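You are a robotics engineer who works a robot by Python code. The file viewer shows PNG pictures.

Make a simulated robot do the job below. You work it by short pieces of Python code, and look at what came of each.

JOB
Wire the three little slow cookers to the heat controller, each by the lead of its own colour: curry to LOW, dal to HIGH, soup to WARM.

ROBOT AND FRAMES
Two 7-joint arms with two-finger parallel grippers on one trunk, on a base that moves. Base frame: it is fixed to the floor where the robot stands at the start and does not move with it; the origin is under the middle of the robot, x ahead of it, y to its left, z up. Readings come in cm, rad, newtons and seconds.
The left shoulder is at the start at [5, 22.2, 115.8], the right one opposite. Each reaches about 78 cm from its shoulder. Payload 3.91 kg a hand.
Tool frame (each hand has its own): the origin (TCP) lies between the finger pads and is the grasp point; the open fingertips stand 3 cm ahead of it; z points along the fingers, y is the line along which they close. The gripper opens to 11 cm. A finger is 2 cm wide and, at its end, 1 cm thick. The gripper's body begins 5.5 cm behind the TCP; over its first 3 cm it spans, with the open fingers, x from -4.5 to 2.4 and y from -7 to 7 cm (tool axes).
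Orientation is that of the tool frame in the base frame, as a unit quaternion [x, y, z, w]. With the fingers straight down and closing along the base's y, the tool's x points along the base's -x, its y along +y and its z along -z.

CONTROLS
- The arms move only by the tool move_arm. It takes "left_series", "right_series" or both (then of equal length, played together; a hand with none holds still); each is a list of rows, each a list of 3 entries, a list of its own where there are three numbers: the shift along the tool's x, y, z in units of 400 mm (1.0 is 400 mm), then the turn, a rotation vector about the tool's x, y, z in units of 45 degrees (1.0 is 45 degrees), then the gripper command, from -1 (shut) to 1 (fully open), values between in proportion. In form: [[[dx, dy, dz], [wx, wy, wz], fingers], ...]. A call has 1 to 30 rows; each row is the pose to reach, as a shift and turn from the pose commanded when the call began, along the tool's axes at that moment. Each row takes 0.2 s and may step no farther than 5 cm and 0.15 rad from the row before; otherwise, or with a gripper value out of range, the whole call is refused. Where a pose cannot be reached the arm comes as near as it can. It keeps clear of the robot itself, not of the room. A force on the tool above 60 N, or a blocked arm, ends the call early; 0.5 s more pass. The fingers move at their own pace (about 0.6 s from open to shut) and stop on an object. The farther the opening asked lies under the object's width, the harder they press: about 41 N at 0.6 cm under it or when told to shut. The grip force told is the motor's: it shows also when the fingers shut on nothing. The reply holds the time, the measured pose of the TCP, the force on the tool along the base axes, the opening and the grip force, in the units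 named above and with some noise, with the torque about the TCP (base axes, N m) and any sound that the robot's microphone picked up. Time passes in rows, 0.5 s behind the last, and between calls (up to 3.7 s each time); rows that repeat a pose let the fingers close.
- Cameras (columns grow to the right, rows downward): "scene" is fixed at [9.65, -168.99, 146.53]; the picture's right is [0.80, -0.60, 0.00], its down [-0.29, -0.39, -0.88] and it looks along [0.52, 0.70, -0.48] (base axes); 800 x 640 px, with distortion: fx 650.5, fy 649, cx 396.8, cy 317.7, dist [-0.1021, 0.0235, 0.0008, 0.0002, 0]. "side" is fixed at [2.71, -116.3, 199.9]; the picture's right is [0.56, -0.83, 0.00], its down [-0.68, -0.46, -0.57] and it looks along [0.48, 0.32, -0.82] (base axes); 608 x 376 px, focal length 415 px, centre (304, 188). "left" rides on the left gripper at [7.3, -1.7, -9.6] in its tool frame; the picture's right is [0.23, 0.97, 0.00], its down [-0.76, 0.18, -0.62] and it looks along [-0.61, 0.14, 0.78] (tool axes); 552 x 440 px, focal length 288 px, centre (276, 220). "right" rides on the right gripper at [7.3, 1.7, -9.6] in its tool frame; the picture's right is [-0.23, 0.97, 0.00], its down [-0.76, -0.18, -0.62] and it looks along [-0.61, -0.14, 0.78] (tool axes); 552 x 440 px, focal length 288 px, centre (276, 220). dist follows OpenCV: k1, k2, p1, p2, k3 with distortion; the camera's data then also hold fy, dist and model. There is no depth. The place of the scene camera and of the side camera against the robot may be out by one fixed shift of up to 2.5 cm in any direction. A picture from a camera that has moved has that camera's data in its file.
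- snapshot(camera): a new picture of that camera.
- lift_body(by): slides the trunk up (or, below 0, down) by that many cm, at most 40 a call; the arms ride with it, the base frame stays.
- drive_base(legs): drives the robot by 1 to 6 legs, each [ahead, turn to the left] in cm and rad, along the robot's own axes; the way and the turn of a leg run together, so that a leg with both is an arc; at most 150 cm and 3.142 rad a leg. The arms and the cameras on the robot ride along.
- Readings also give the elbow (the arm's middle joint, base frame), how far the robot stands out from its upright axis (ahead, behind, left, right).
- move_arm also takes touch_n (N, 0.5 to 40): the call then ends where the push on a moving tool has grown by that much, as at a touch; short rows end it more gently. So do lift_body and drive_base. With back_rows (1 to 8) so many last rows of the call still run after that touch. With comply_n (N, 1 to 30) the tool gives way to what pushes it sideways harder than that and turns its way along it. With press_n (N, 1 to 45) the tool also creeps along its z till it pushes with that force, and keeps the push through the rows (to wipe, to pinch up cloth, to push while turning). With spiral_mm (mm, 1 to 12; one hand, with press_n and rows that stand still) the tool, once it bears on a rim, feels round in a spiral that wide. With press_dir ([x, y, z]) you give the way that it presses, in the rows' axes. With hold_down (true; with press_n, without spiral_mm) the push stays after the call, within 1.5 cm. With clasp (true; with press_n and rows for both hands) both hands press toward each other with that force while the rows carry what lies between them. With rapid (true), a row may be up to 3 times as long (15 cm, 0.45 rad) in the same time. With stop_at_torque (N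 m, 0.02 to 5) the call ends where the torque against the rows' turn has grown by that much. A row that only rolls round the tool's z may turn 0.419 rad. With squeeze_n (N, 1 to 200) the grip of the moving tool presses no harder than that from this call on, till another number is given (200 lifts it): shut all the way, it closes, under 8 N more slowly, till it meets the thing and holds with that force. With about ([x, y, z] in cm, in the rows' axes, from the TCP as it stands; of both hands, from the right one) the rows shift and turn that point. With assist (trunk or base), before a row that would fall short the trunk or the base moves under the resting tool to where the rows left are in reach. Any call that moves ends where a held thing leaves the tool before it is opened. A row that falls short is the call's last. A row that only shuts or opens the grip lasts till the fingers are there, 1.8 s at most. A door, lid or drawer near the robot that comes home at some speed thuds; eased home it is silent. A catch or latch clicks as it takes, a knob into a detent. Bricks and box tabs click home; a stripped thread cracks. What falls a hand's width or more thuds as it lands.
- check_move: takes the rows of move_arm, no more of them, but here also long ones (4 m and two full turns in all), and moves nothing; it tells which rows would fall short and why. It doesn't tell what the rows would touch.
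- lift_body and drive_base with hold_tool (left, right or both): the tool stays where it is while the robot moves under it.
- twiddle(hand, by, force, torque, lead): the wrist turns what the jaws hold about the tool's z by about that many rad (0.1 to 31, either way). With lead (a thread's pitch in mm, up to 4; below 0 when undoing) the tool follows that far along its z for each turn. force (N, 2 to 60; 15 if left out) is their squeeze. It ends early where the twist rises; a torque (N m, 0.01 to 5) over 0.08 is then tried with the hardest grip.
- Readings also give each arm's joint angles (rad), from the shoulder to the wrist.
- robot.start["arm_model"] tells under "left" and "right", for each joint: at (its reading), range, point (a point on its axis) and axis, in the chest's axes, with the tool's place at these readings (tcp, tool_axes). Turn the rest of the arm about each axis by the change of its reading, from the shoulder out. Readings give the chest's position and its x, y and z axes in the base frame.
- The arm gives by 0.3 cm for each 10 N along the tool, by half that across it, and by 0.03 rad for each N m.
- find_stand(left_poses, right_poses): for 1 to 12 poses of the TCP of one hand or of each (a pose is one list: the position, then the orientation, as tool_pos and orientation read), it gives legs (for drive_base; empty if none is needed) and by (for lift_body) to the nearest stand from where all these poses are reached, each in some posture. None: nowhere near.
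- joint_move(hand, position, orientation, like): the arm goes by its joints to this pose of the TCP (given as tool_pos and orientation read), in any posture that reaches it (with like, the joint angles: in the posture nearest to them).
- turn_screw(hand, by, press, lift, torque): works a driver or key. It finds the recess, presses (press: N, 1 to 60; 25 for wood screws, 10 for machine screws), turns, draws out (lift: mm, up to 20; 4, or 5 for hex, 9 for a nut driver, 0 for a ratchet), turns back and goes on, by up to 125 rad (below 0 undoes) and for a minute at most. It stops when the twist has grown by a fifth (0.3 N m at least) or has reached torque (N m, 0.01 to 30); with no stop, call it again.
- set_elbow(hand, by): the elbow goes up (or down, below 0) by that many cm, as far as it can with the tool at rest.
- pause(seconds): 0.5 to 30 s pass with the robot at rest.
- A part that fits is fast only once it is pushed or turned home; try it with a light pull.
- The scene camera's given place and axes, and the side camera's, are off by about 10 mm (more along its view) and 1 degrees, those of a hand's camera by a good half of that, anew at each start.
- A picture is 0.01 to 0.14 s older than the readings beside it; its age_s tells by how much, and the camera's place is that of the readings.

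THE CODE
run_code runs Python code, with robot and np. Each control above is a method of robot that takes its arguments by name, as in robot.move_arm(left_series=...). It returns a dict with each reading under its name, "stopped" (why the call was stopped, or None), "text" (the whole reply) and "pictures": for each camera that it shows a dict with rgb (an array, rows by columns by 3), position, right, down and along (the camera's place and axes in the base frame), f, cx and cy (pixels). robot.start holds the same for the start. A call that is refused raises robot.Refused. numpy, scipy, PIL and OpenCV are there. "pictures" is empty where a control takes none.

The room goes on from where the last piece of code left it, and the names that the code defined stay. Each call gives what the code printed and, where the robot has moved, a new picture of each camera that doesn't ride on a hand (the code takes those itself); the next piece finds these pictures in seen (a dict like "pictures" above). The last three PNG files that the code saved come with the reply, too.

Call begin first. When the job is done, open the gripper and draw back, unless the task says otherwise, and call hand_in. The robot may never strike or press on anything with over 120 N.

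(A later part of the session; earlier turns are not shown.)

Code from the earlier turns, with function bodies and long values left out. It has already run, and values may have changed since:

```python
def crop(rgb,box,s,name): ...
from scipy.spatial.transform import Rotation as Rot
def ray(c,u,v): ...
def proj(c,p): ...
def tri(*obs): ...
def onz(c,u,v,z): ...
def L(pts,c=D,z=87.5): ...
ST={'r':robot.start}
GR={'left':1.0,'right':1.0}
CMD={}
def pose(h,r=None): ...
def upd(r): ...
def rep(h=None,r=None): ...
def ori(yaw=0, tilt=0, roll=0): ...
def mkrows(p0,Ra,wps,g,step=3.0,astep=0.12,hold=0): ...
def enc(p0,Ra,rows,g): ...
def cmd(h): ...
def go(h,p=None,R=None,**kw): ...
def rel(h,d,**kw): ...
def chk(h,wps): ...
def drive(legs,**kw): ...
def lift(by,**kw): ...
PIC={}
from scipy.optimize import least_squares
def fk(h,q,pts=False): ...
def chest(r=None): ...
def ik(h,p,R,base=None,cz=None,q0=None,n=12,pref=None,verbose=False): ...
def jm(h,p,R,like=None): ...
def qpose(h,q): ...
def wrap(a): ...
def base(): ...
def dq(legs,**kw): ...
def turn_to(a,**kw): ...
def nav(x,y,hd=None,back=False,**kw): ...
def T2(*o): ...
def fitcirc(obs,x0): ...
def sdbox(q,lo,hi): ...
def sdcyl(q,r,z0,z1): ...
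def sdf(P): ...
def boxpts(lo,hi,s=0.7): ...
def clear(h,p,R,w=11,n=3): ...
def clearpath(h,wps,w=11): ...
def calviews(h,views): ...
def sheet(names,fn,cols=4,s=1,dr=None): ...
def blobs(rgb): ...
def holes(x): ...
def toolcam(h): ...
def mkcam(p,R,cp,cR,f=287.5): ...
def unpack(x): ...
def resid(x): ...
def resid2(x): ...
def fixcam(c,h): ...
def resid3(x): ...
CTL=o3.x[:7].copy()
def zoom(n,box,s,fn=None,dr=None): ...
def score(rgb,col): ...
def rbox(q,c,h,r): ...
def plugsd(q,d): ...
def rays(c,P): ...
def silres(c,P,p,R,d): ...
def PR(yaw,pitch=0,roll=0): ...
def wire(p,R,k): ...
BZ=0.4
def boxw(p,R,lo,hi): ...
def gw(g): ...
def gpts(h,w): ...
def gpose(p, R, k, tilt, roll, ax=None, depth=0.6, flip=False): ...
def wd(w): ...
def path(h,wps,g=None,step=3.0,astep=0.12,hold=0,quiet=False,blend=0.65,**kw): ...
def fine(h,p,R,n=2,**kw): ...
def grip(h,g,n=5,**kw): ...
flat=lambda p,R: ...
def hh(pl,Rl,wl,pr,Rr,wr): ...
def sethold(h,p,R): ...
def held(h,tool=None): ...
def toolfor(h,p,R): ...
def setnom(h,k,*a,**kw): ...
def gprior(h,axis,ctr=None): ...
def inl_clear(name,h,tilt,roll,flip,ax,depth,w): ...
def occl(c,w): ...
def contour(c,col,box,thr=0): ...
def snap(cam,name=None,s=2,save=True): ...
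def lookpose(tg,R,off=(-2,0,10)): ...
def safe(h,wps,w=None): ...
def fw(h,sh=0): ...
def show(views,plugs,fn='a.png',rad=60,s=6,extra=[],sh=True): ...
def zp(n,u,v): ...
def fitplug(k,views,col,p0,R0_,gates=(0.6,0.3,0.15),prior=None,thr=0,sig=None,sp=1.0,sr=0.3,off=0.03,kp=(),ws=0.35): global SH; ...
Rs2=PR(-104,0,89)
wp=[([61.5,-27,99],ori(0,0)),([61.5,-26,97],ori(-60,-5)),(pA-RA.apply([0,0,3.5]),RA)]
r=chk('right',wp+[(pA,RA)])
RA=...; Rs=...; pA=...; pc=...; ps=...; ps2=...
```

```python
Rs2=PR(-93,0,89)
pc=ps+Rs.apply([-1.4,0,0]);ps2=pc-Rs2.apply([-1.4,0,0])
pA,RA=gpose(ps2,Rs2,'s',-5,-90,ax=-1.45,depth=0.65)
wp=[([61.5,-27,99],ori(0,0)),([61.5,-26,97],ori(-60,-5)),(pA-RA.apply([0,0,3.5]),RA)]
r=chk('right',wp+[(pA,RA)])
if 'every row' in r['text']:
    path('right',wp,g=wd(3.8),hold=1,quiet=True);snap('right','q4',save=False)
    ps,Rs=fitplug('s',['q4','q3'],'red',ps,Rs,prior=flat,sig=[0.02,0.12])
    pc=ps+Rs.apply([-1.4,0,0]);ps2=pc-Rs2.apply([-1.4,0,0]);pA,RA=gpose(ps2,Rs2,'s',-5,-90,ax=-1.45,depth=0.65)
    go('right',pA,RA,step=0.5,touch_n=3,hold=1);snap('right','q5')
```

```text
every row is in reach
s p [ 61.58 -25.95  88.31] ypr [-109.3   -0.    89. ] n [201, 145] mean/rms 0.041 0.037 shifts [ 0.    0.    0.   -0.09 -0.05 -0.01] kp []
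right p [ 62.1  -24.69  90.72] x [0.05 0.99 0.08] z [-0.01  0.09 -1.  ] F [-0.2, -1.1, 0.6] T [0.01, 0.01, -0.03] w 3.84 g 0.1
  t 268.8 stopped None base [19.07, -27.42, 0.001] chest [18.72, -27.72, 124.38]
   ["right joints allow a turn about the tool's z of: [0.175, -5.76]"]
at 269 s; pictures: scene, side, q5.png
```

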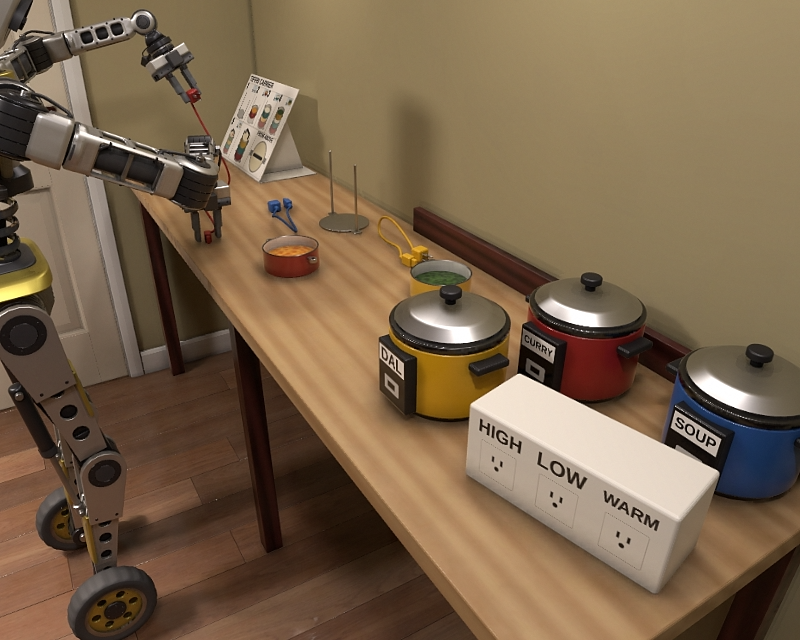

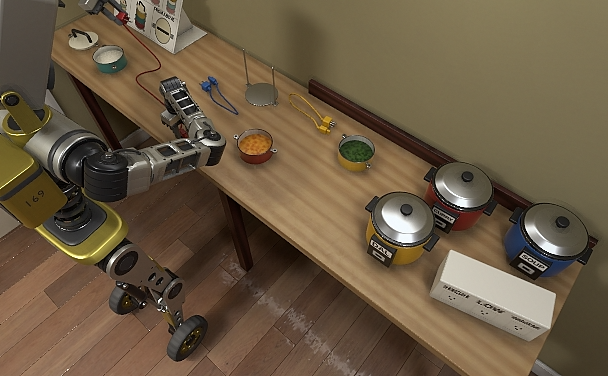

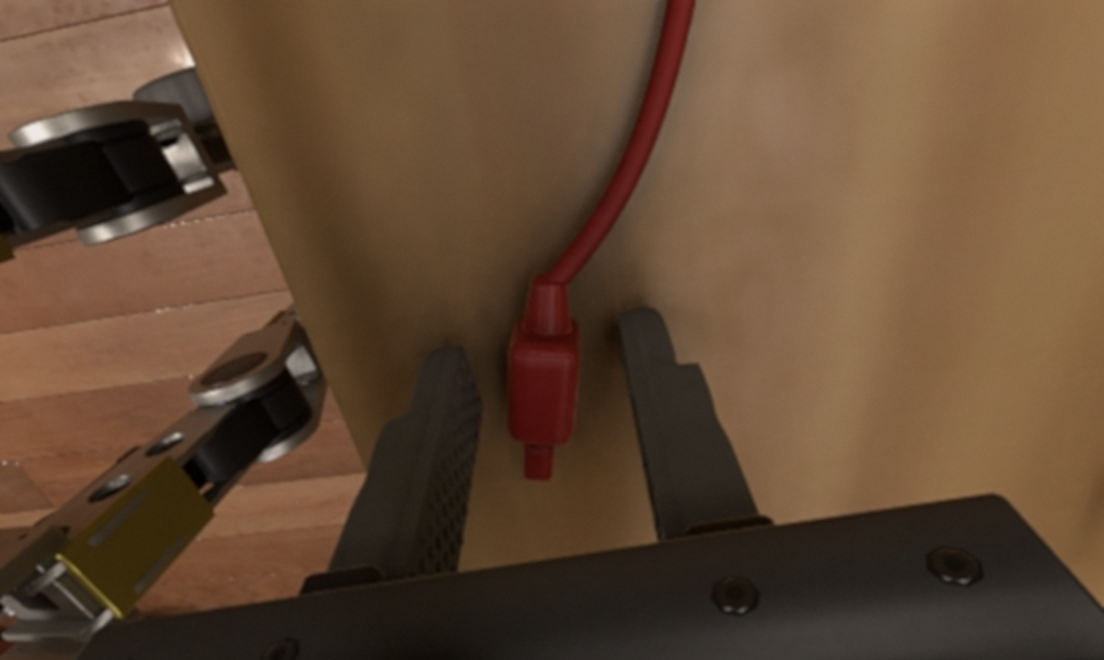

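```python
def both(L,Rr,step=2.5,astep=0.1,hold=1,quiet=False,**kw):
    c={h:cmd(h) for h in('left','right')};t={'left':L,'right':Rr}
    n=max(len(mkrows(*c[h],[t[h]],0,step,astep)) for h in c)
    rows={h:[(c[h][0]+(np.array(t[h][0],float)-c[h][0])*i/n,c[h][1]*Rot.from_rotvec((c[h][1].inv()*t[h][1]).as_rotvec()*i/n)) for i in list(range(1,n+1))+[n]*hold] for h in c}
    for s in range(0,n+hold,30):
        r=upd(robot.move_arm(**{h+'_series':enc(*c[h],rows[h][s:s+30],GR[h]) for h in c},**kw))
        c={h:rows[h][s:s+30][-1] for h in c}
        if r['stopped'] or 'out of reach' in r['text']: quiet=False;break
    CMD.clear()
    if not quiet: rep()
    return r
grip('right',-1)
setnom('right','s',-5,-90,ax=-1.45,depth=0.65)
rel('right',[0,0,6],step=1.2,quiet=True)
both(([66,-2,124],ori(-55,15,5)),([62,-36,116],ori(-55,0)))
both(([58,-4,128],ori(-15,15)),([57,-46,126],ori(-15,5)))
snap('left','l6');snap('right','q6')
```

```text
right p [ 62.1  -24.68  90.71] x [0.05 0.99 0.08] z [-0.01  0.09 -1.  ] F [-0.3, 0.4, -0.6] T [0.01, -0.01, 0.02] w 1.56 g 40.9
  t 270.4 stopped None base [19.07, -27.42, 0.001] chest [18.72, -27.71, 124.38]
   ["right joints allow a turn about the tool's z of: [0.175, -5.76]"]
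left p [ 66.    -1.98 123.91] x [-0.53  0.81 -0.25] z [ 0.21 -0.16 -0.96] F [-0.1, 0.2, 0.1] T [0.01, 0.01, 0.02] w 2.7 g 41.6
right p [ 61.88 -36.05 115.98] x [-0.57  0.82  0.  ] z [-0.  0. -1.] F [-0.6, 0.4, -0.1] T [-0.04, -0.01, 0.01] w 1.59 g 41.2
  t 274.2 stopped None base [19.07, -27.42, 0.001] chest [18.64, -27.66, 123.93]
   ["left joints allow a turn about the tool's z of: [2.793, -3.316]", "right joints allow a turn about the tool's z of: [0.873, -5.061]"]
left p [ 58.07  -4.09 127.86] x [-0.93  0.25 -0.26] z [ 0.25 -0.07 -0.96] F [0.1, 1.1, -1.0] T [0.0, -0.02, 0.02] w 2.7 g 41.2
right p [ 57.14 -45.95 125.86] x [-0.96  0.26 -0.09] z [ 0.09 -0.02 -1.  ] F [-0.7, 0.4, -1.2] T [-0.01, 0.01, 0.01] w 1.58 g 41.0
  t 276.5 stopped None base [19.07, -27.42, 0.001] chest [18.72, -27.71, 124.29]
   ["left joints allow a turn about the tool's z of: [3.665, -2.269]", "right joints allow a turn about the tool's z of: [1.745, -4.363]"]
at 277 s; pictures: scene, side, l6.png, q6.png
```

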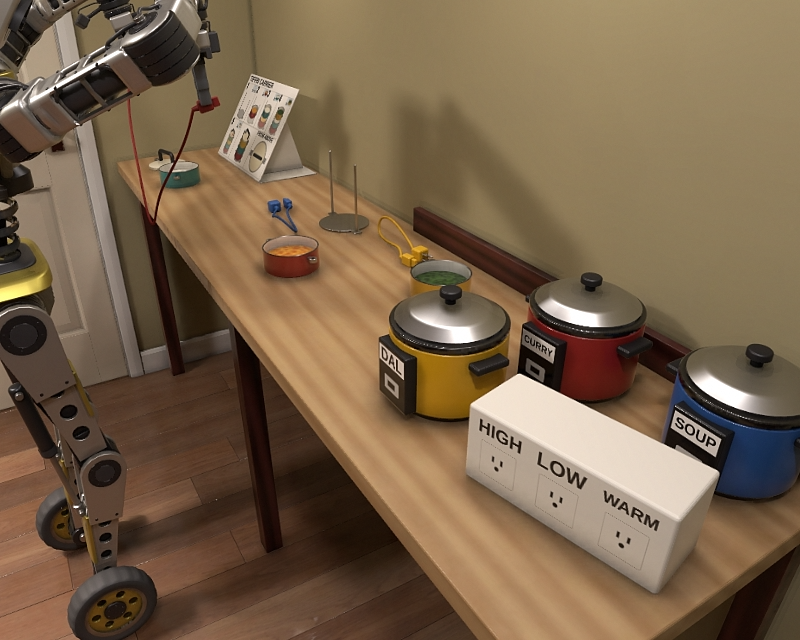

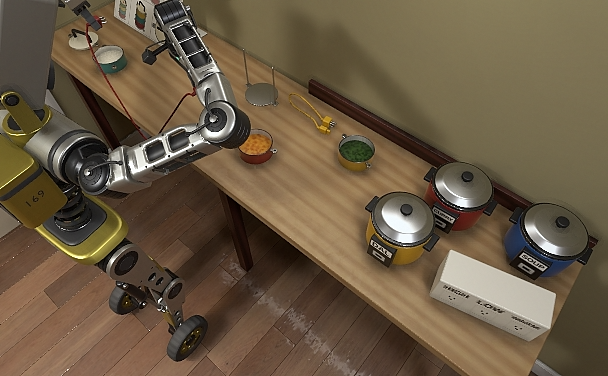

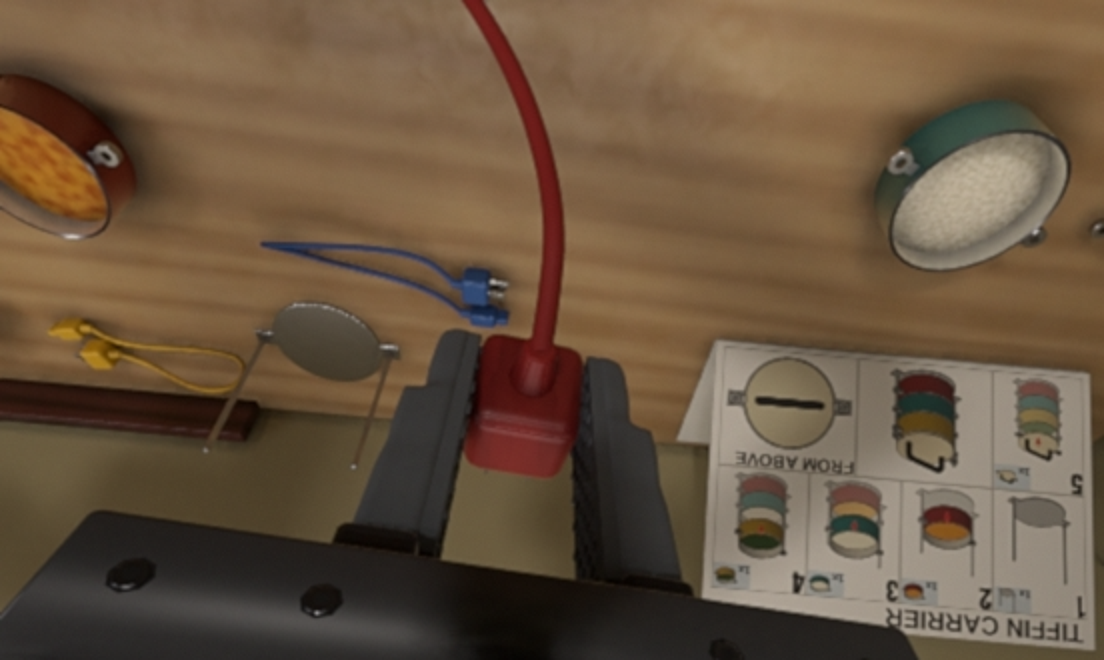

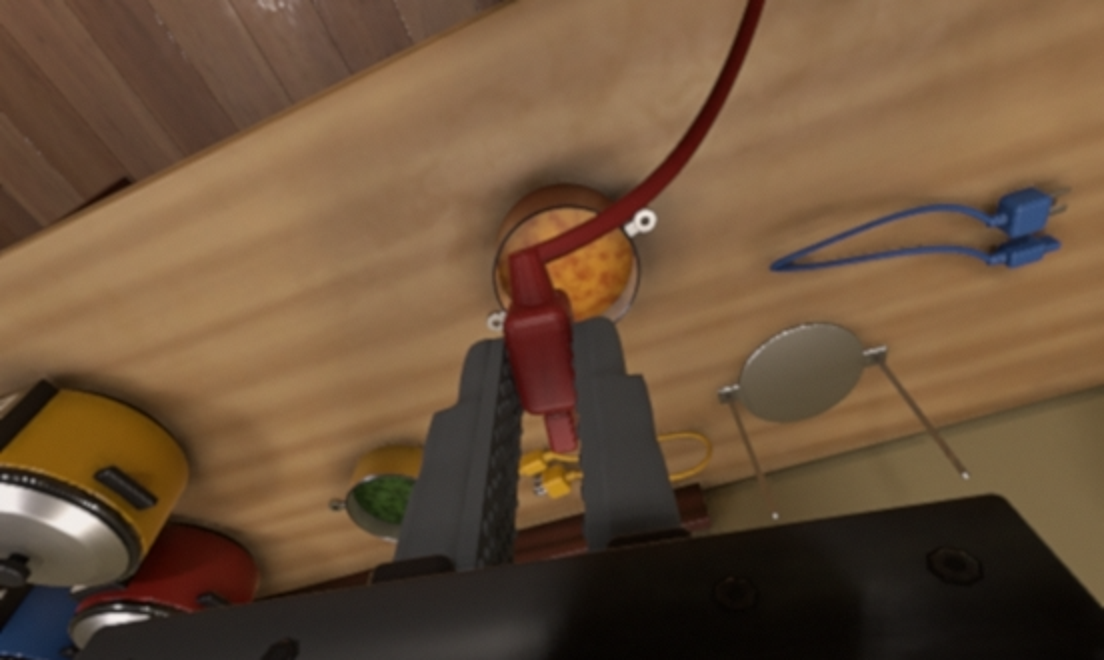

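```python
def inhand(h,k,views,col,axis,sig=None,**kw):
    pn,Rn=held(h)
    p,R=fitplug(k,views,col,pn,Rn,prior=gprior(h,axis),sig=sig or [0.02]+[0.12]*(len(views)-1),**kw)
    print('  vs held: d',Rn.inv().apply(p-pn),'rot',np.degrees((Rn.inv()*R).as_rotvec()).round(1));return p,R
p_,R_=inhand('right','s',['q6'],'red',[0,0,1],sp=0.5,sr=0.15,gates=(0.9,0.5,0.25,0.15))
sethold('right',p_,R_)
show(['q6'],[(p_,R_,'s')],rad=60,s=6)
dq([[-19,0]])
nav(-2,-148,0.05)
snap('right','q7');snap('left','l7');rep()
```

```text
s p [ 58.51 -46.28 122.92] ypr [-15.1 -14.1  90. ] n [136] mean/rms 0.024 0.045 shifts [ 0.  0. -0.] kp []
  vs held: d [-0.38 -0.81 -0.02] rot [-0.2 -0.1  3.9]
base [  -2.71 -148.34    0.06]
left p [  35.1  -122.38  127.84] x [-0.95  0.19 -0.26] z [ 0.26 -0.05 -0.96] F [-0.6, 0.3, 0.0] T [-0.03, -0.02, -0.01] w 2.7 g 41.3
right p [  36.65 -164.21  125.93] x [-0.98  0.2  -0.09] z [ 0.09 -0.01 -1.  ] F [0.0, 0.7, 0.9] T [0.02, -0.01, 0.03] w 1.58 g 41.2
  t 293.5 stopped None base [-2.71, -148.34, 0.06] chest [-2.76, -148.36, 124.22]
at 294 s; pictures: scene, side, a.png, q7.png, l7.png
```

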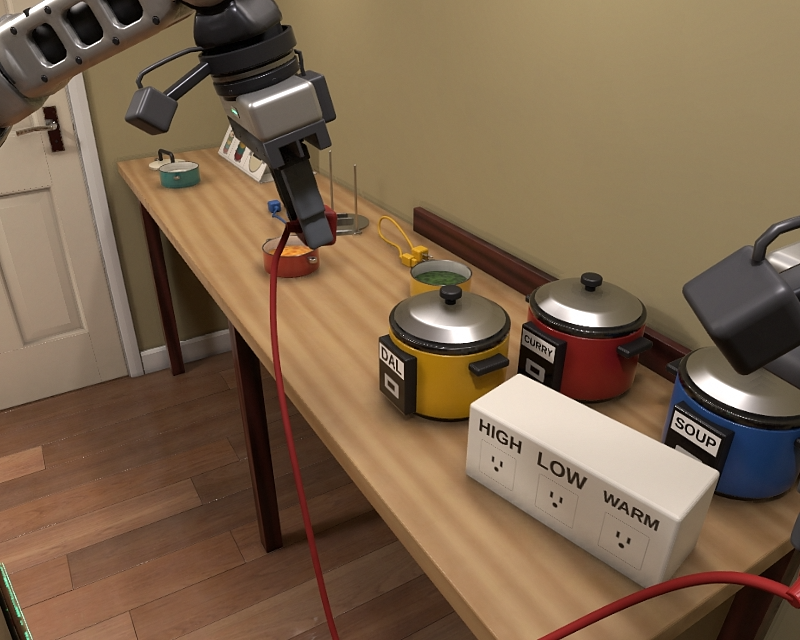

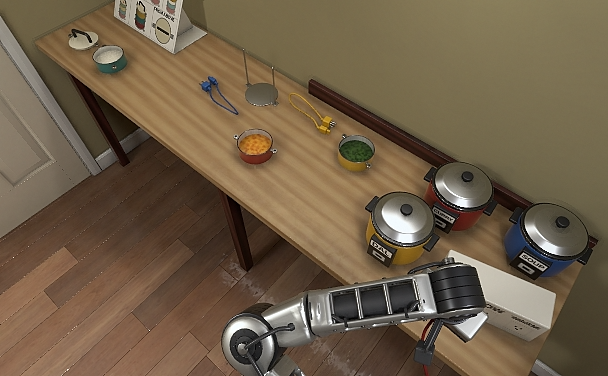

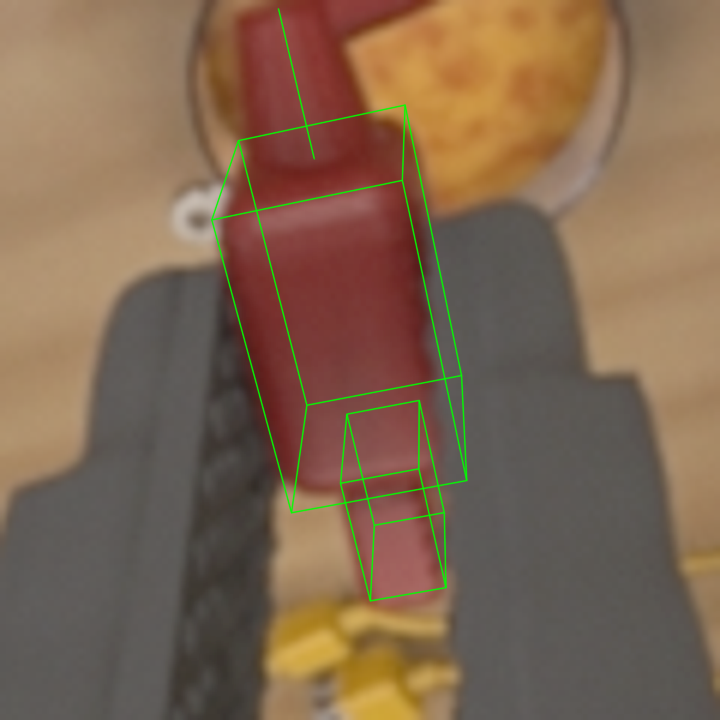

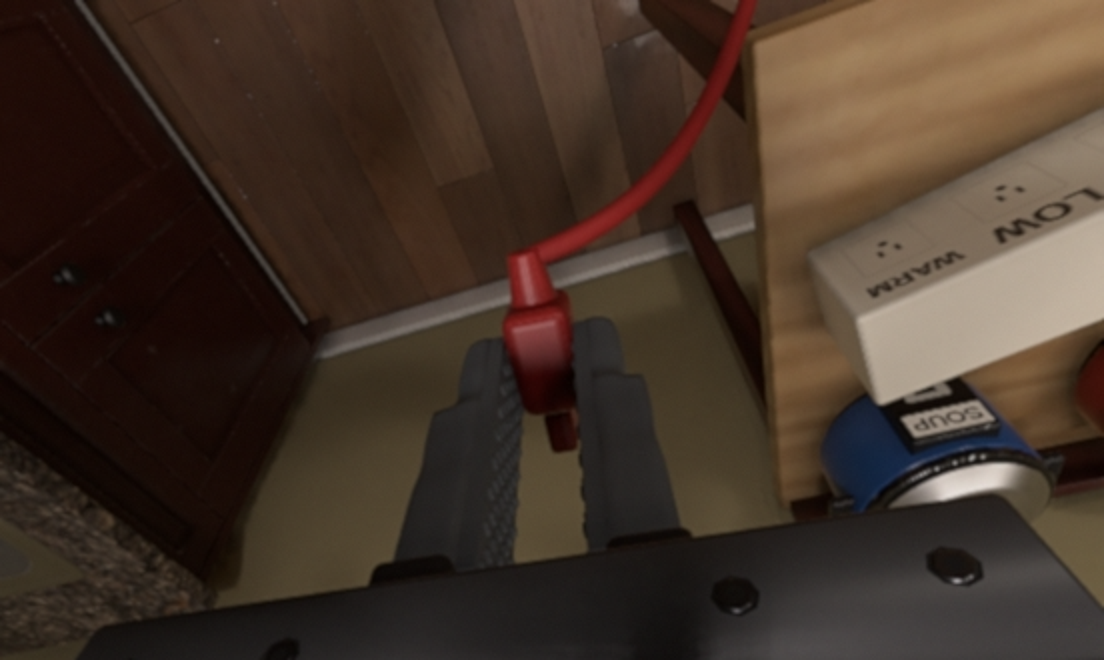

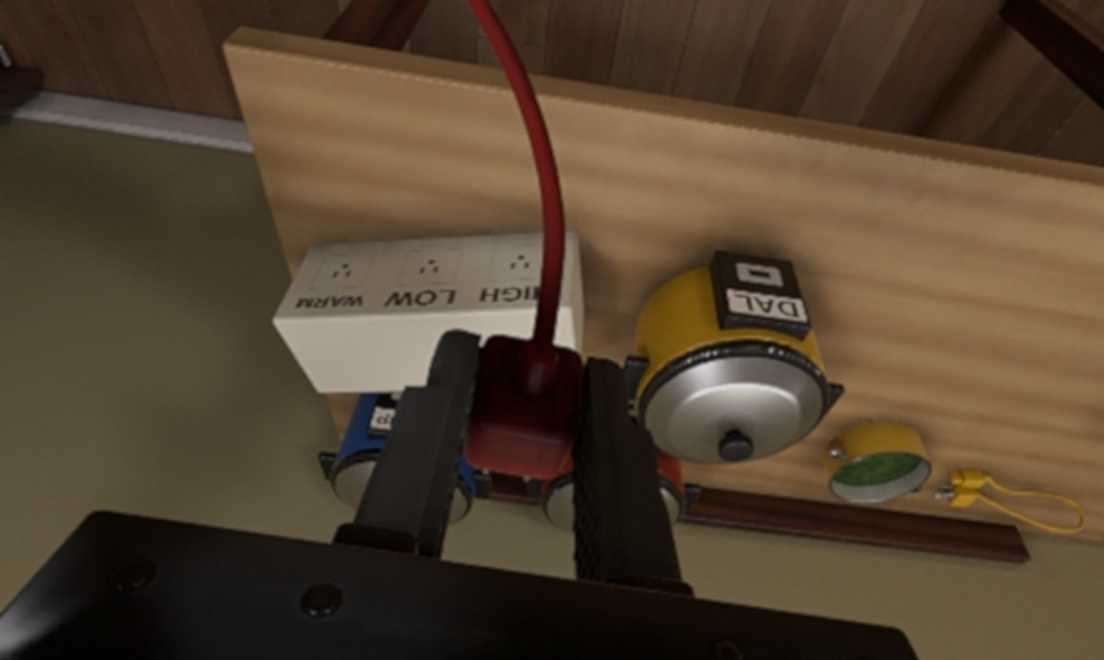

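```python
def sock(name):
    k={'HIGH':0,'LOW':1,'WARM':2}[name];H=holes(CTL)[k];return (H[0]+H[1])/2-[0,0,BZ],PR(np.degrees(CTL[3]))
def seeholes(n,gate=16,rot=False):
    c=PIC[n];B=blobs(c['rgb']);H=holes(CTL);ob=[]
    for k in range(3):
        pr=proj(c,H[k]);best=None
        for b in B:
            sh=b-pr[2]
            if np.linalg.norm(sh)>gate: continue
            d=np.linalg.norm(B[None]-(pr+sh)[:,None],axis=2);j=d.argmin(1);e=d.min(1).max()
            if len(set(j))==3 and (best is None or e<best[0]): best=(e,j)
        if best and best[0]<1.5: ob.append((k,B[best[1]]))
    if not ob: print('no holes');return None
    def res(x):
        y=CTL.copy();y[:4]+=x;Hh=holes(y)
        return np.r_[np.concatenate([(proj(c,Hh[k])-b).ravel() for k,b in ob])/0.15,x[:3]/0.4,x[3]/(0.1 if rot else 0.004)]
    o=least_squares(res,np.zeros(4));print(n,'sockets',[k for k,b in ob],'shift',o.x[:3].round(2),'yaw',np.degrees(o.x[3]).round(2),'res',np.abs(o.fun[:-4]).max().round(1));return o.x
dq([[10,0]])
pS,RS=sock('LOW')
def at(h,p,R,s,d=(0,0,0)): return toolfor(h,p+R.apply([s,0,0])+np.array(d),R)
tl=at('left',pS,RS,-7,(0,0,4))
print(clear('left',*at('left',pS,RS,0),2.7),clear('left',*tl,2.7))
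both(tl,([50,-165,112],ori(0,5)))
snap('left','l8');seeholes('l8')
fine('left',*at('left',pS,RS,-7));snap('left','l9');seeholes('l9');rep('left')
```

```text
[(0.53, 'fing', 'ctl'), (2.66, 'body', 'ctl'), (3.7, 'fing', 'table')] [(7.53, 'fing', 'ctl'), (7.7, 'fing', 'table'), (9.97, 'body', 'ctl')]
left p [  47.98 -136.14   97.88] x [-0.93 -0.11 -0.36] z [ 0.36  0.04 -0.93] F [0.1, 1.2, 0.3] T [0.01, 0.01, 0.01] w 2.7 g 41.1
right p [  50.12 -164.94  112.15] x [-1.   -0.   -0.08] z [ 0.08 -0.   -1.  ] F [1.5, 0.1, -1.4] T [-0.01, -0.02, -0.02] w 1.58 g 41.1
  t 299.0 stopped None base [7.41, -148.22, 0.065] chest [7.37, -148.0, 124.17]
   ["left joints allow a turn about the tool's z of: [5.061, -2.094]", "right joints allow a turn about the tool's z of: [1.92, -4.014]"]
l8 sockets [0, 2] shift [-0.06  0.06 -0.1 ] yaw -0.1 res 0.3
l9 sockets [0, 1, 2] shift [-0.03 -0.03  0.02] yaw -0.36 res 1.6
left p [  48.08 -136.21   93.97] x [-0.93 -0.11 -0.35] z [ 0.35  0.04 -0.94] F [-0.5, 0.7, -0.7] T [0.0, 0.04, 0.02] w 2.7 g 40.7
  t 301.0 stopped None base [7.41, -148.22, 0.065] chest [7.44, -147.83, 124.35]
   ["left joints allow a turn about the tool's z of: [5.061, -2.443]"]
at 301 s; pictures: scene, side, l8.png, l9.png
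```

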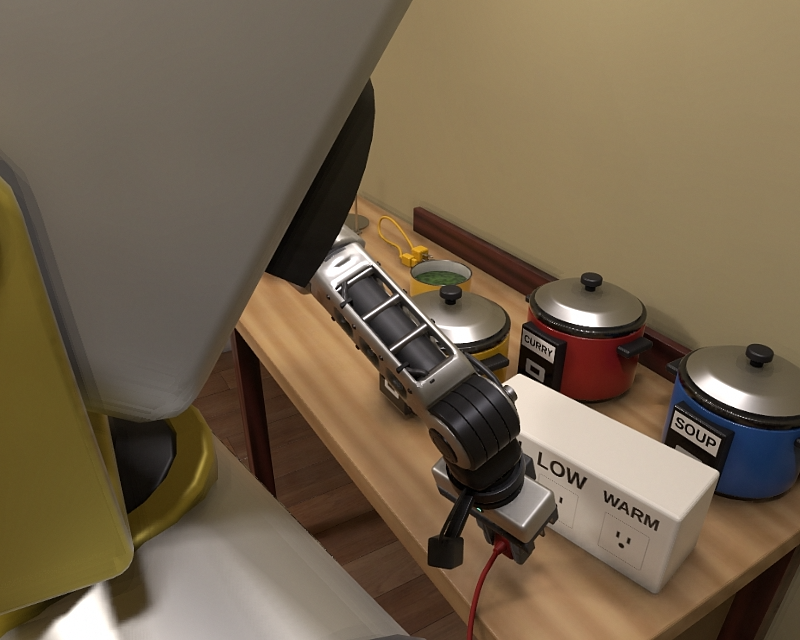

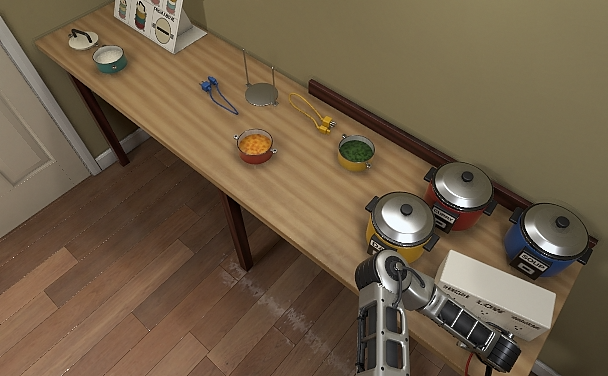

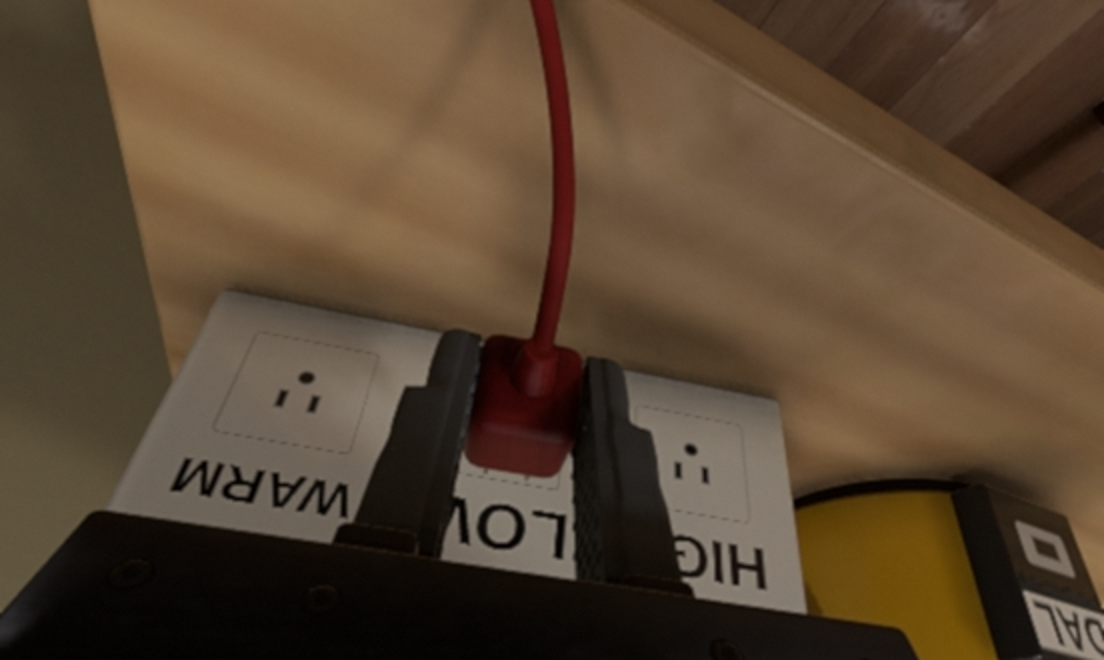

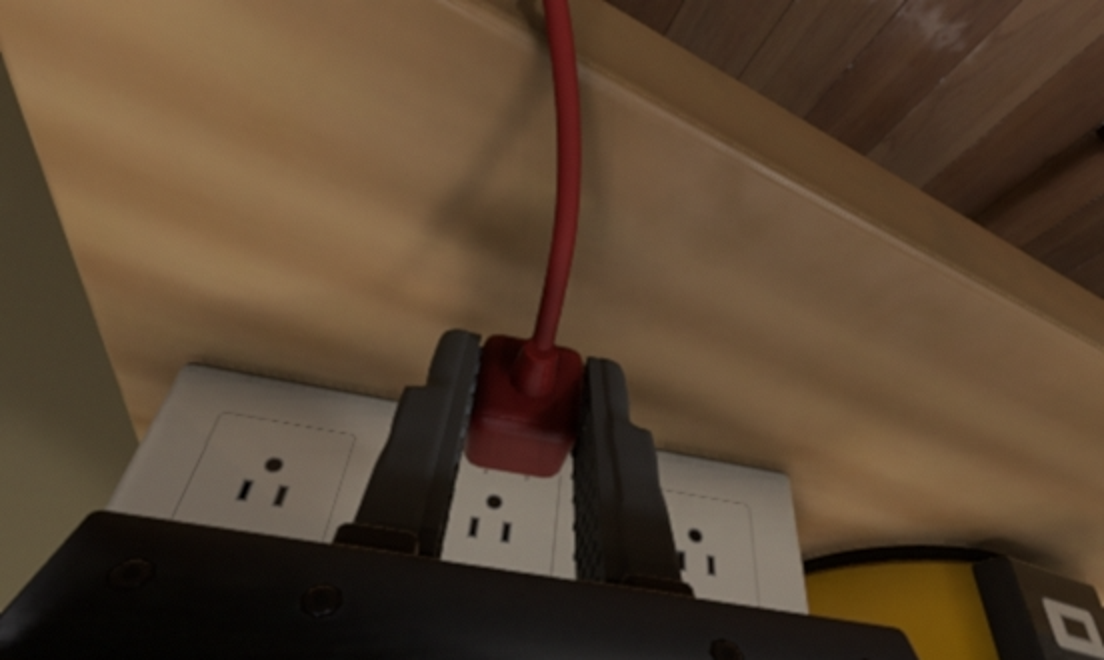

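```python
fine('left',*at('left',pS,RS,-2.7),step=1);snap('left','l10');x=seeholes('l10')
p,R=held('left');print(RS.inv().apply(p-pS),np.degrees((RS.inv()*R).as_rotvec()))
zoom('l10',(205,160,315,290),8,'a.png',[(wire(p,R,'m'),(0,255,0))])
```

```text
l10 sockets [0, 2] shift [-0.12  0.06 -0.01] yaw 0.11 res 0.3
[-2.8   0.13  0.  ] [-0.11  0.03  0.22]
at 303 s; pictures: scene, side, l10.png, a.png
```

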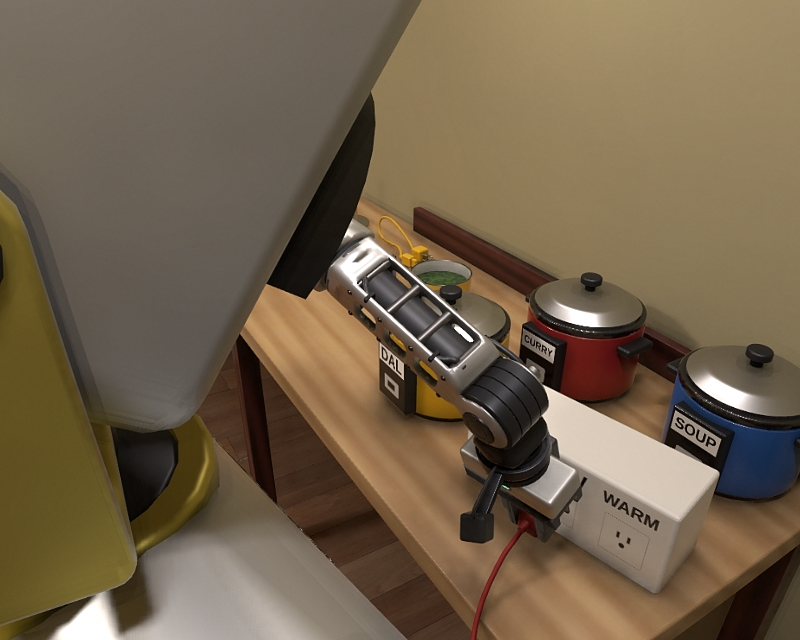

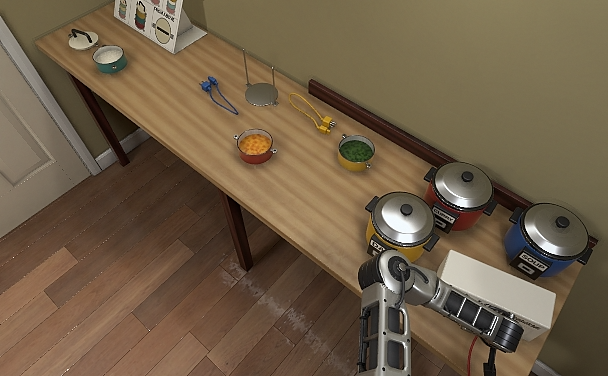

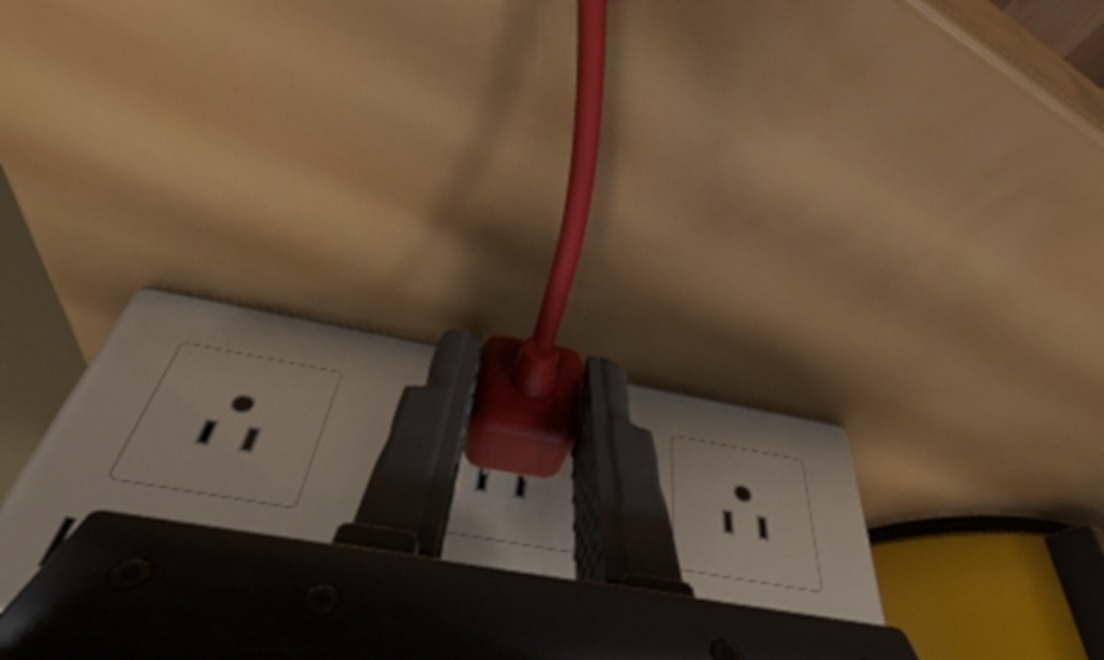

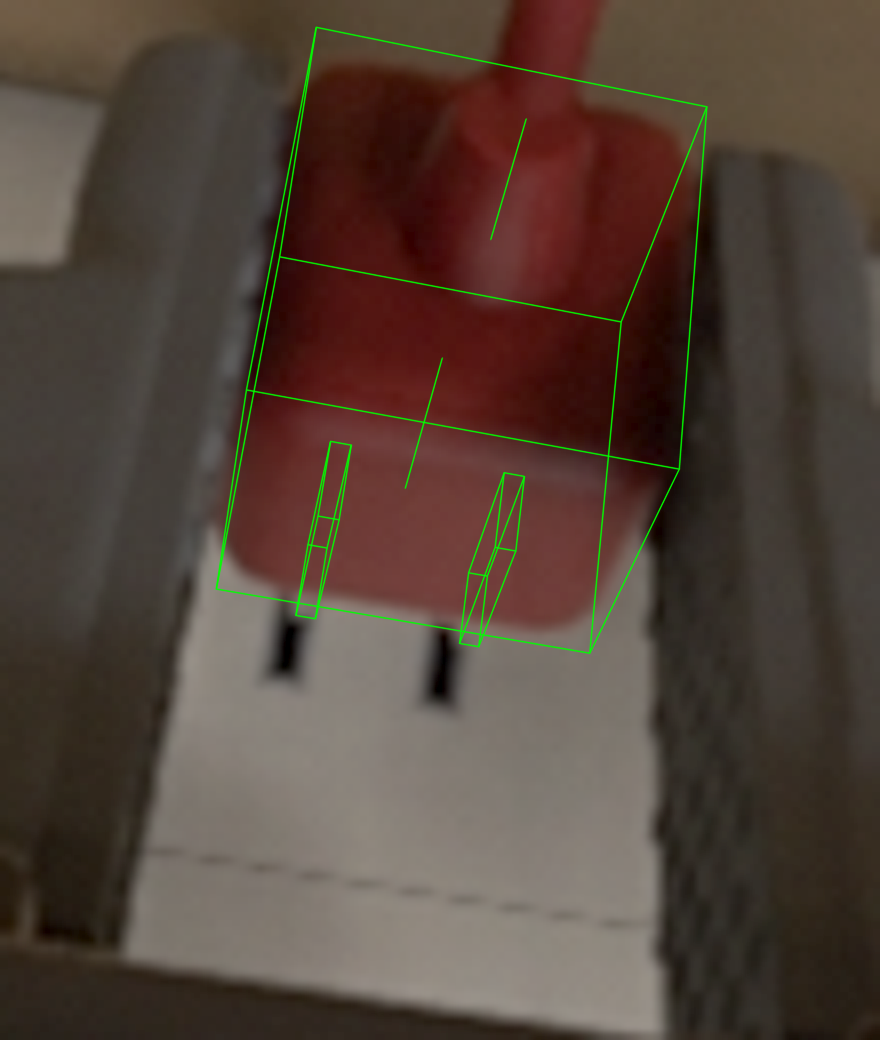

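```python
def stat(h,pS,RS):
    r=ST['r'];p,R=held(h)
    ex=[l for l in r['text'].split('\n') if not any(l.startswith(s) for s in ('left_','right_','time_s','trunk tr','robot x','stands out','chest')) and 'joints allow' not in l]
    print('rel',RS.inv().apply(p-pS),'rot',np.degrees((RS.inv()*R).as_rotvec()).round(1),'F',RS.inv().apply(r[h+'_contact_force']).round(1),'T',RS.inv().apply(r[h+'_wrist_torque']),'w',r[h+'_width'],r['stopped'],ex)
def step(h,RS,d,hold=2,**kw):
    return go(h,cmd(h)[0]+RS.apply(d),step=0.15,hold=hold,quiet=True,blend=0,**kw)
step('left',RS,[0.3,-0.06,0]);stat('left',pS,RS)
for i in range(6):
    r=step('left',RS,[0.25,0,0],touch_n=7);stat('left',pS,RS)
    if r['stopped'] or abs(RS.inv().apply(r['left_contact_force'])[0])>7: break
snap('left','l11');seeholes('l11')
```

```text
rel [-2.51 -0.07 -0.09] rot [-0.2  0.2  0.1] F [-0.7  0.4 -0.3] T [0.01 0.05 0.02] w 2.7 None []
rel [-2.11 -0.17 -0.24] rot [-0.2  0.2  0.1] F [0.6 0.  0.2] T [-0.01  0.04  0.01] w 2.7 None []
rel [-2.01 -0.13 -0.01] rot [-0.   0.  -0.2] F [-0.7  0.7 -0.2] T [0.01 0.03 0.01] w 2.7 None []
rel [-1.95 -0.09 -0.08] rot [ 0.1  0.1 -0.1] F [-5.2  1.3  1.2] T [0.02 0.07 0.11] w 2.7 None []
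rel [-1.67 -0.05 -0.1 ] rot [ 0.1  0.1 -0.1] F [-2.  1.  1.] T [0.06 0.05 0.09] w 2.7 None []
rel [-1.28 -0.04 -0.09] rot [ 0.1  0.  -0.1] F [-3.9  3.   2.5] T [0.06 0.   0.15] w 2.7 None []
rel [-1.14  0.03  0.07] rot [0.1 0.2 0. ] F [-4.7  2.9  2.8] T [ 0.09 -0.    0.13] w 2.7 None []
l11 sockets [0, 2] shift [ 0.05 -0.01  0.08] yaw 0.2 res 0.8
at 311 s; pictures: scene, side, l11.png
```

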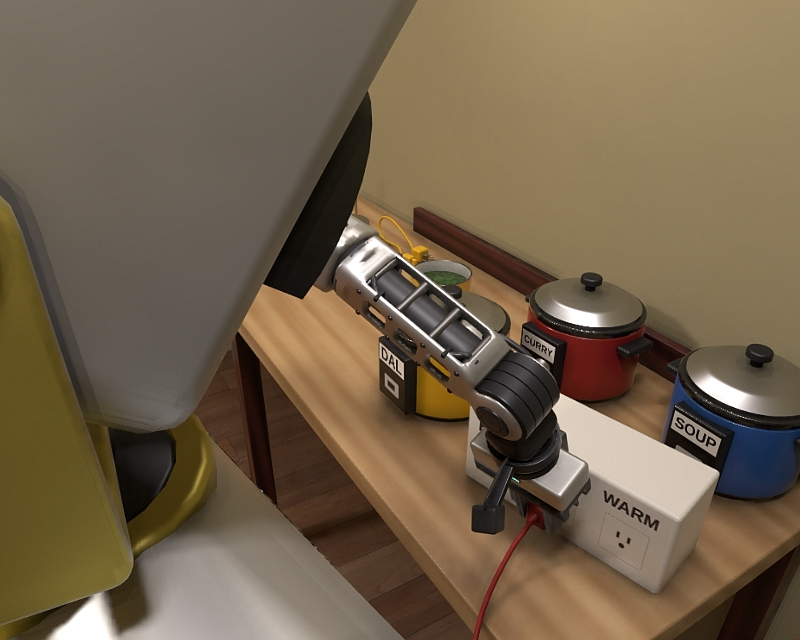

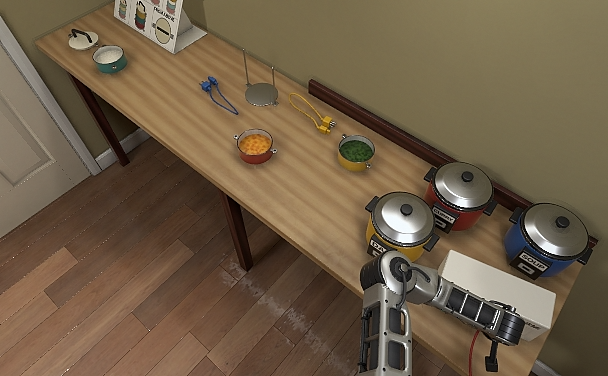

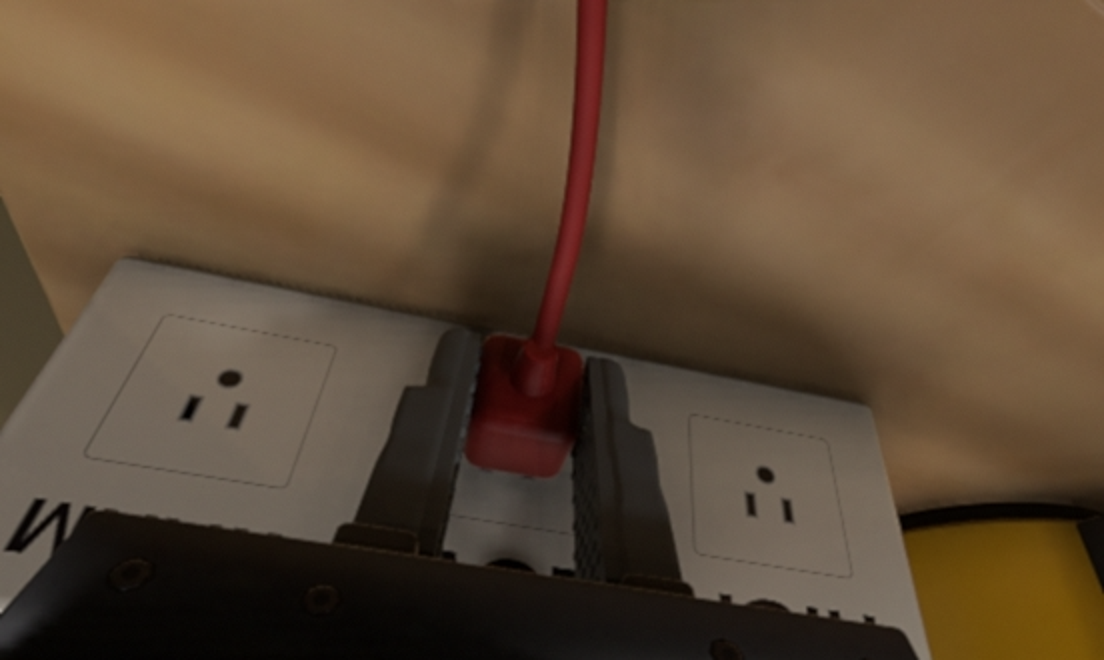

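```python
def push(h,pS,RS,n,ds=0.2,fmax=20,k=0.012):
    for i in range(n):
        F=RS.inv().apply(ST['r'][h+'_contact_force'])
        r=step(h,RS,[ds,np.clip(k*F[1],-.06,.06),np.clip(k*F[2],-.06,.06)]);stat(h,pS,RS)
        if r['stopped'] or -RS.inv().apply(r[h+'_contact_force'])[0]>fmax: break
push('left',pS,RS,8,fmax=16)
snap('left','l12');seeholes('l12')
```

```text
rel [-1.01 -0.02 -0.06] rot [ 0.1  0.4 -0.1] F [-4.8  2.3  0.1] T [0.09 0.07 0.12] w 2.7 None []
rel [-0.92  0.12  0.03] rot [0.2 0.4 0. ] F [-6.9  3.8  0.6] T [0.1  0.09 0.19] w 2.7 None []
rel [-0.87 -0.03 -0.06] rot [ 0.2  0.4 -0.1] F [-7.5  2.6  2.4] T [0.09 0.07 0.12] w 2.7 None []
rel [-0.82 -0.02 -0.05] rot [ 0.2  0.5 -0.2] F [-9.4  1.6  1. ] T [0.1  0.2  0.14] w 2.7 None []
rel [-0.47  0.01 -0.08] rot [ 0.3  0.6 -0.3] F [-9.8  0.7  1.1] T [0.11 0.15 0.1 ] w 2.7 None []
!! off target [-0.79 -0.2  -0.05] 0.017540958098300863
left p [  54.43 -135.37   93.91] x [-0.93 -0.11 -0.34] z [ 0.34  0.04 -0.94] F [-14.7, 0.6, 1.9] T [0.06, 0.16, 0.13] w 2.7 g 41.1
  t 316.4 stopped None base [7.4, -148.22, 0.065] chest [7.29, -147.82, 123.97]
   ["left joints allow a turn about the tool's z of: [4.712, -2.618]"]
rel [-0.6   0.08  0.  ] rot [ 0.2  1.  -0.1] F [-14.5   2.3   1.9] T [0.08 0.15 0.13] w 2.7 None []
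rel [-0.17 -0.04  0.02] rot [ 0.1  0.7 -0.5] F [-12.5  -0.2   1. ] T [0.1  0.18 0.09] w 2.7 None ['heard: snap']
rel [-0.1  -0.02  0.07] rot [ 0.1  0.7 -0.3] F [-13.5   1.5   1.3] T [0.13 0.14 0.15] w 2.7 None []
l12 sockets [0, 2] shift [ 0.01 -0.06  0.07] yaw -0.06 res 0.6
at 318 s; pictures: scene, side, l12.png
```

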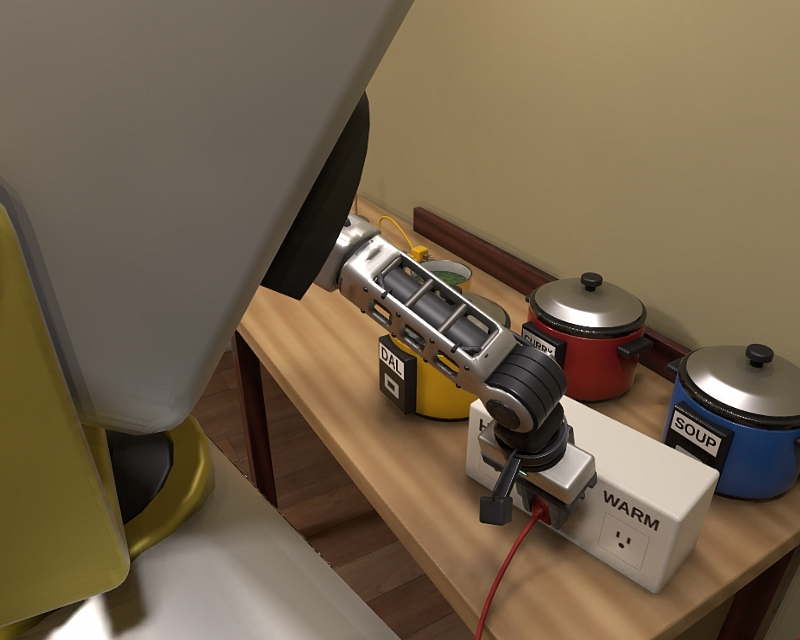

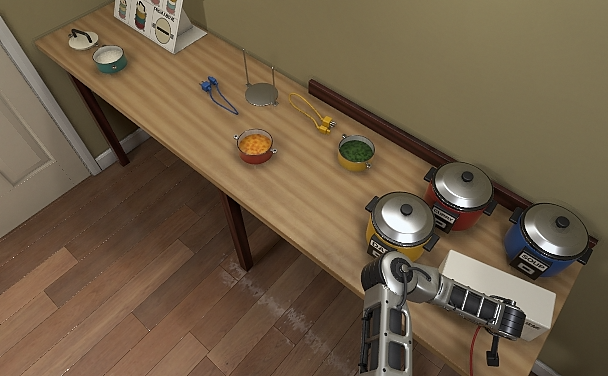

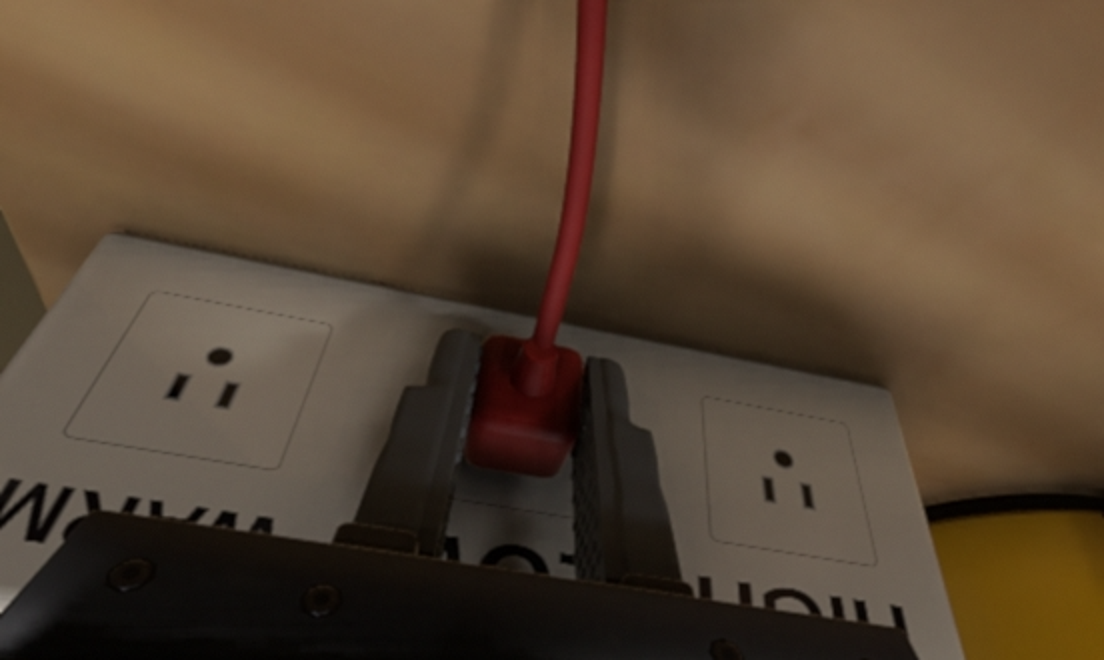

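```python
def step(h,RS,d,hold=2,**kw):
    Rt=cmd(h)[1];d=RS.apply(d);n=max(1,int(np.ceil(np.linalg.norm(d)/0.15)))
    rows=[[(Rt.inv().apply(d*min(1,i/n))/40).tolist(),[0,0,0],float(GR[h])] for i in range(1,n+hold+1)]
    r=upd(robot.move_arm(**{h+'_series':rows},**kw));CMD.pop(h,None);return r
push('left',pS,RS,4,ds=0.12,fmax=21)
snap('left','l13',save=False);seeholes('l13')
for i in range(9):
    r=step('left',RS,[-0.15,0,0]);stat('left',pS,RS)
    if RS.inv().apply(r['left_contact_force'])[0]>2.5: break
```

```text
rel [-0.11 -0.02  0.07] rot [ 0.1  0.8 -0.2] F [-18.1   1.2   1.4] T [0.11 0.13 0.17] w 2.7 None []
rel [-0.1  -0.03  0.07] rot [ 0.1  0.8 -0.2] F [-19.9   1.    3. ] T [0.09 0.16 0.23] w 2.7 None []
rel [-0.1  -0.03  0.08] rot [ 0.1  1.1 -0.2] F [-22.6   1.6   0.6] T [0.07 0.15 0.19] w 2.7 None []
l13 sockets [0, 2] shift [ 0.01 -0.06  0.07] yaw -0.04 res 0.8
rel [-0.09 -0.03  0.07] rot [ 0.2  1.  -0.3] F [-19.5   2.4   0.8] T [0.05 0.14 0.22] w 2.7 None []
rel [-0.09 -0.03  0.06] rot [ 0.2  1.  -0.3] F [-16.3  -0.4   0. ] T [0.09 0.2  0.19] w 2.7 None []
rel [-0.09 -0.03  0.07] rot [ 0.   0.8 -0.4] F [-13.6  -1.9  -0.9] T [0.08 0.18 0.18] w 2.7 None []
rel [-0.1  -0.02  0.06] rot [ 0.1  0.8 -0.2] F [-8.8 -0.6 -1.4] T [0.08 0.17 0.13] w 2.7 None []
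rel [-0.09 -0.02  0.06] rot [ 0.1  0.7 -0.2] F [-7.4 -1.5 -1.7] T [0.09 0.16 0.1 ] w 2.7 None []
rel [-0.09 -0.02  0.06] rot [ 0.1  0.6 -0.5] F [-4.7 -1.8 -2. ] T [0.09 0.15 0.08] w 2.7 None []
rel [-0.09 -0.02  0.06] rot [ 0.   0.4 -0.5] F [-0.8 -2.5 -2.1] T [0.09 0.21 0.01] w 2.7 None []
rel [-0.1  -0.02  0.06] rot [-0.2  0.3 -0.6] F [ 1.7 -4.1 -2.6] T [ 0.02  0.17 -0.08] w 2.7 None []
rel [-0.09 -0.02  0.06] rot [ 0.   0.  -0.5] F [ 3.7 -3.6 -3.7] T [ 0.04  0.13 -0.06] w 2.7 None []
at 327 s; pictures: scene, side
```

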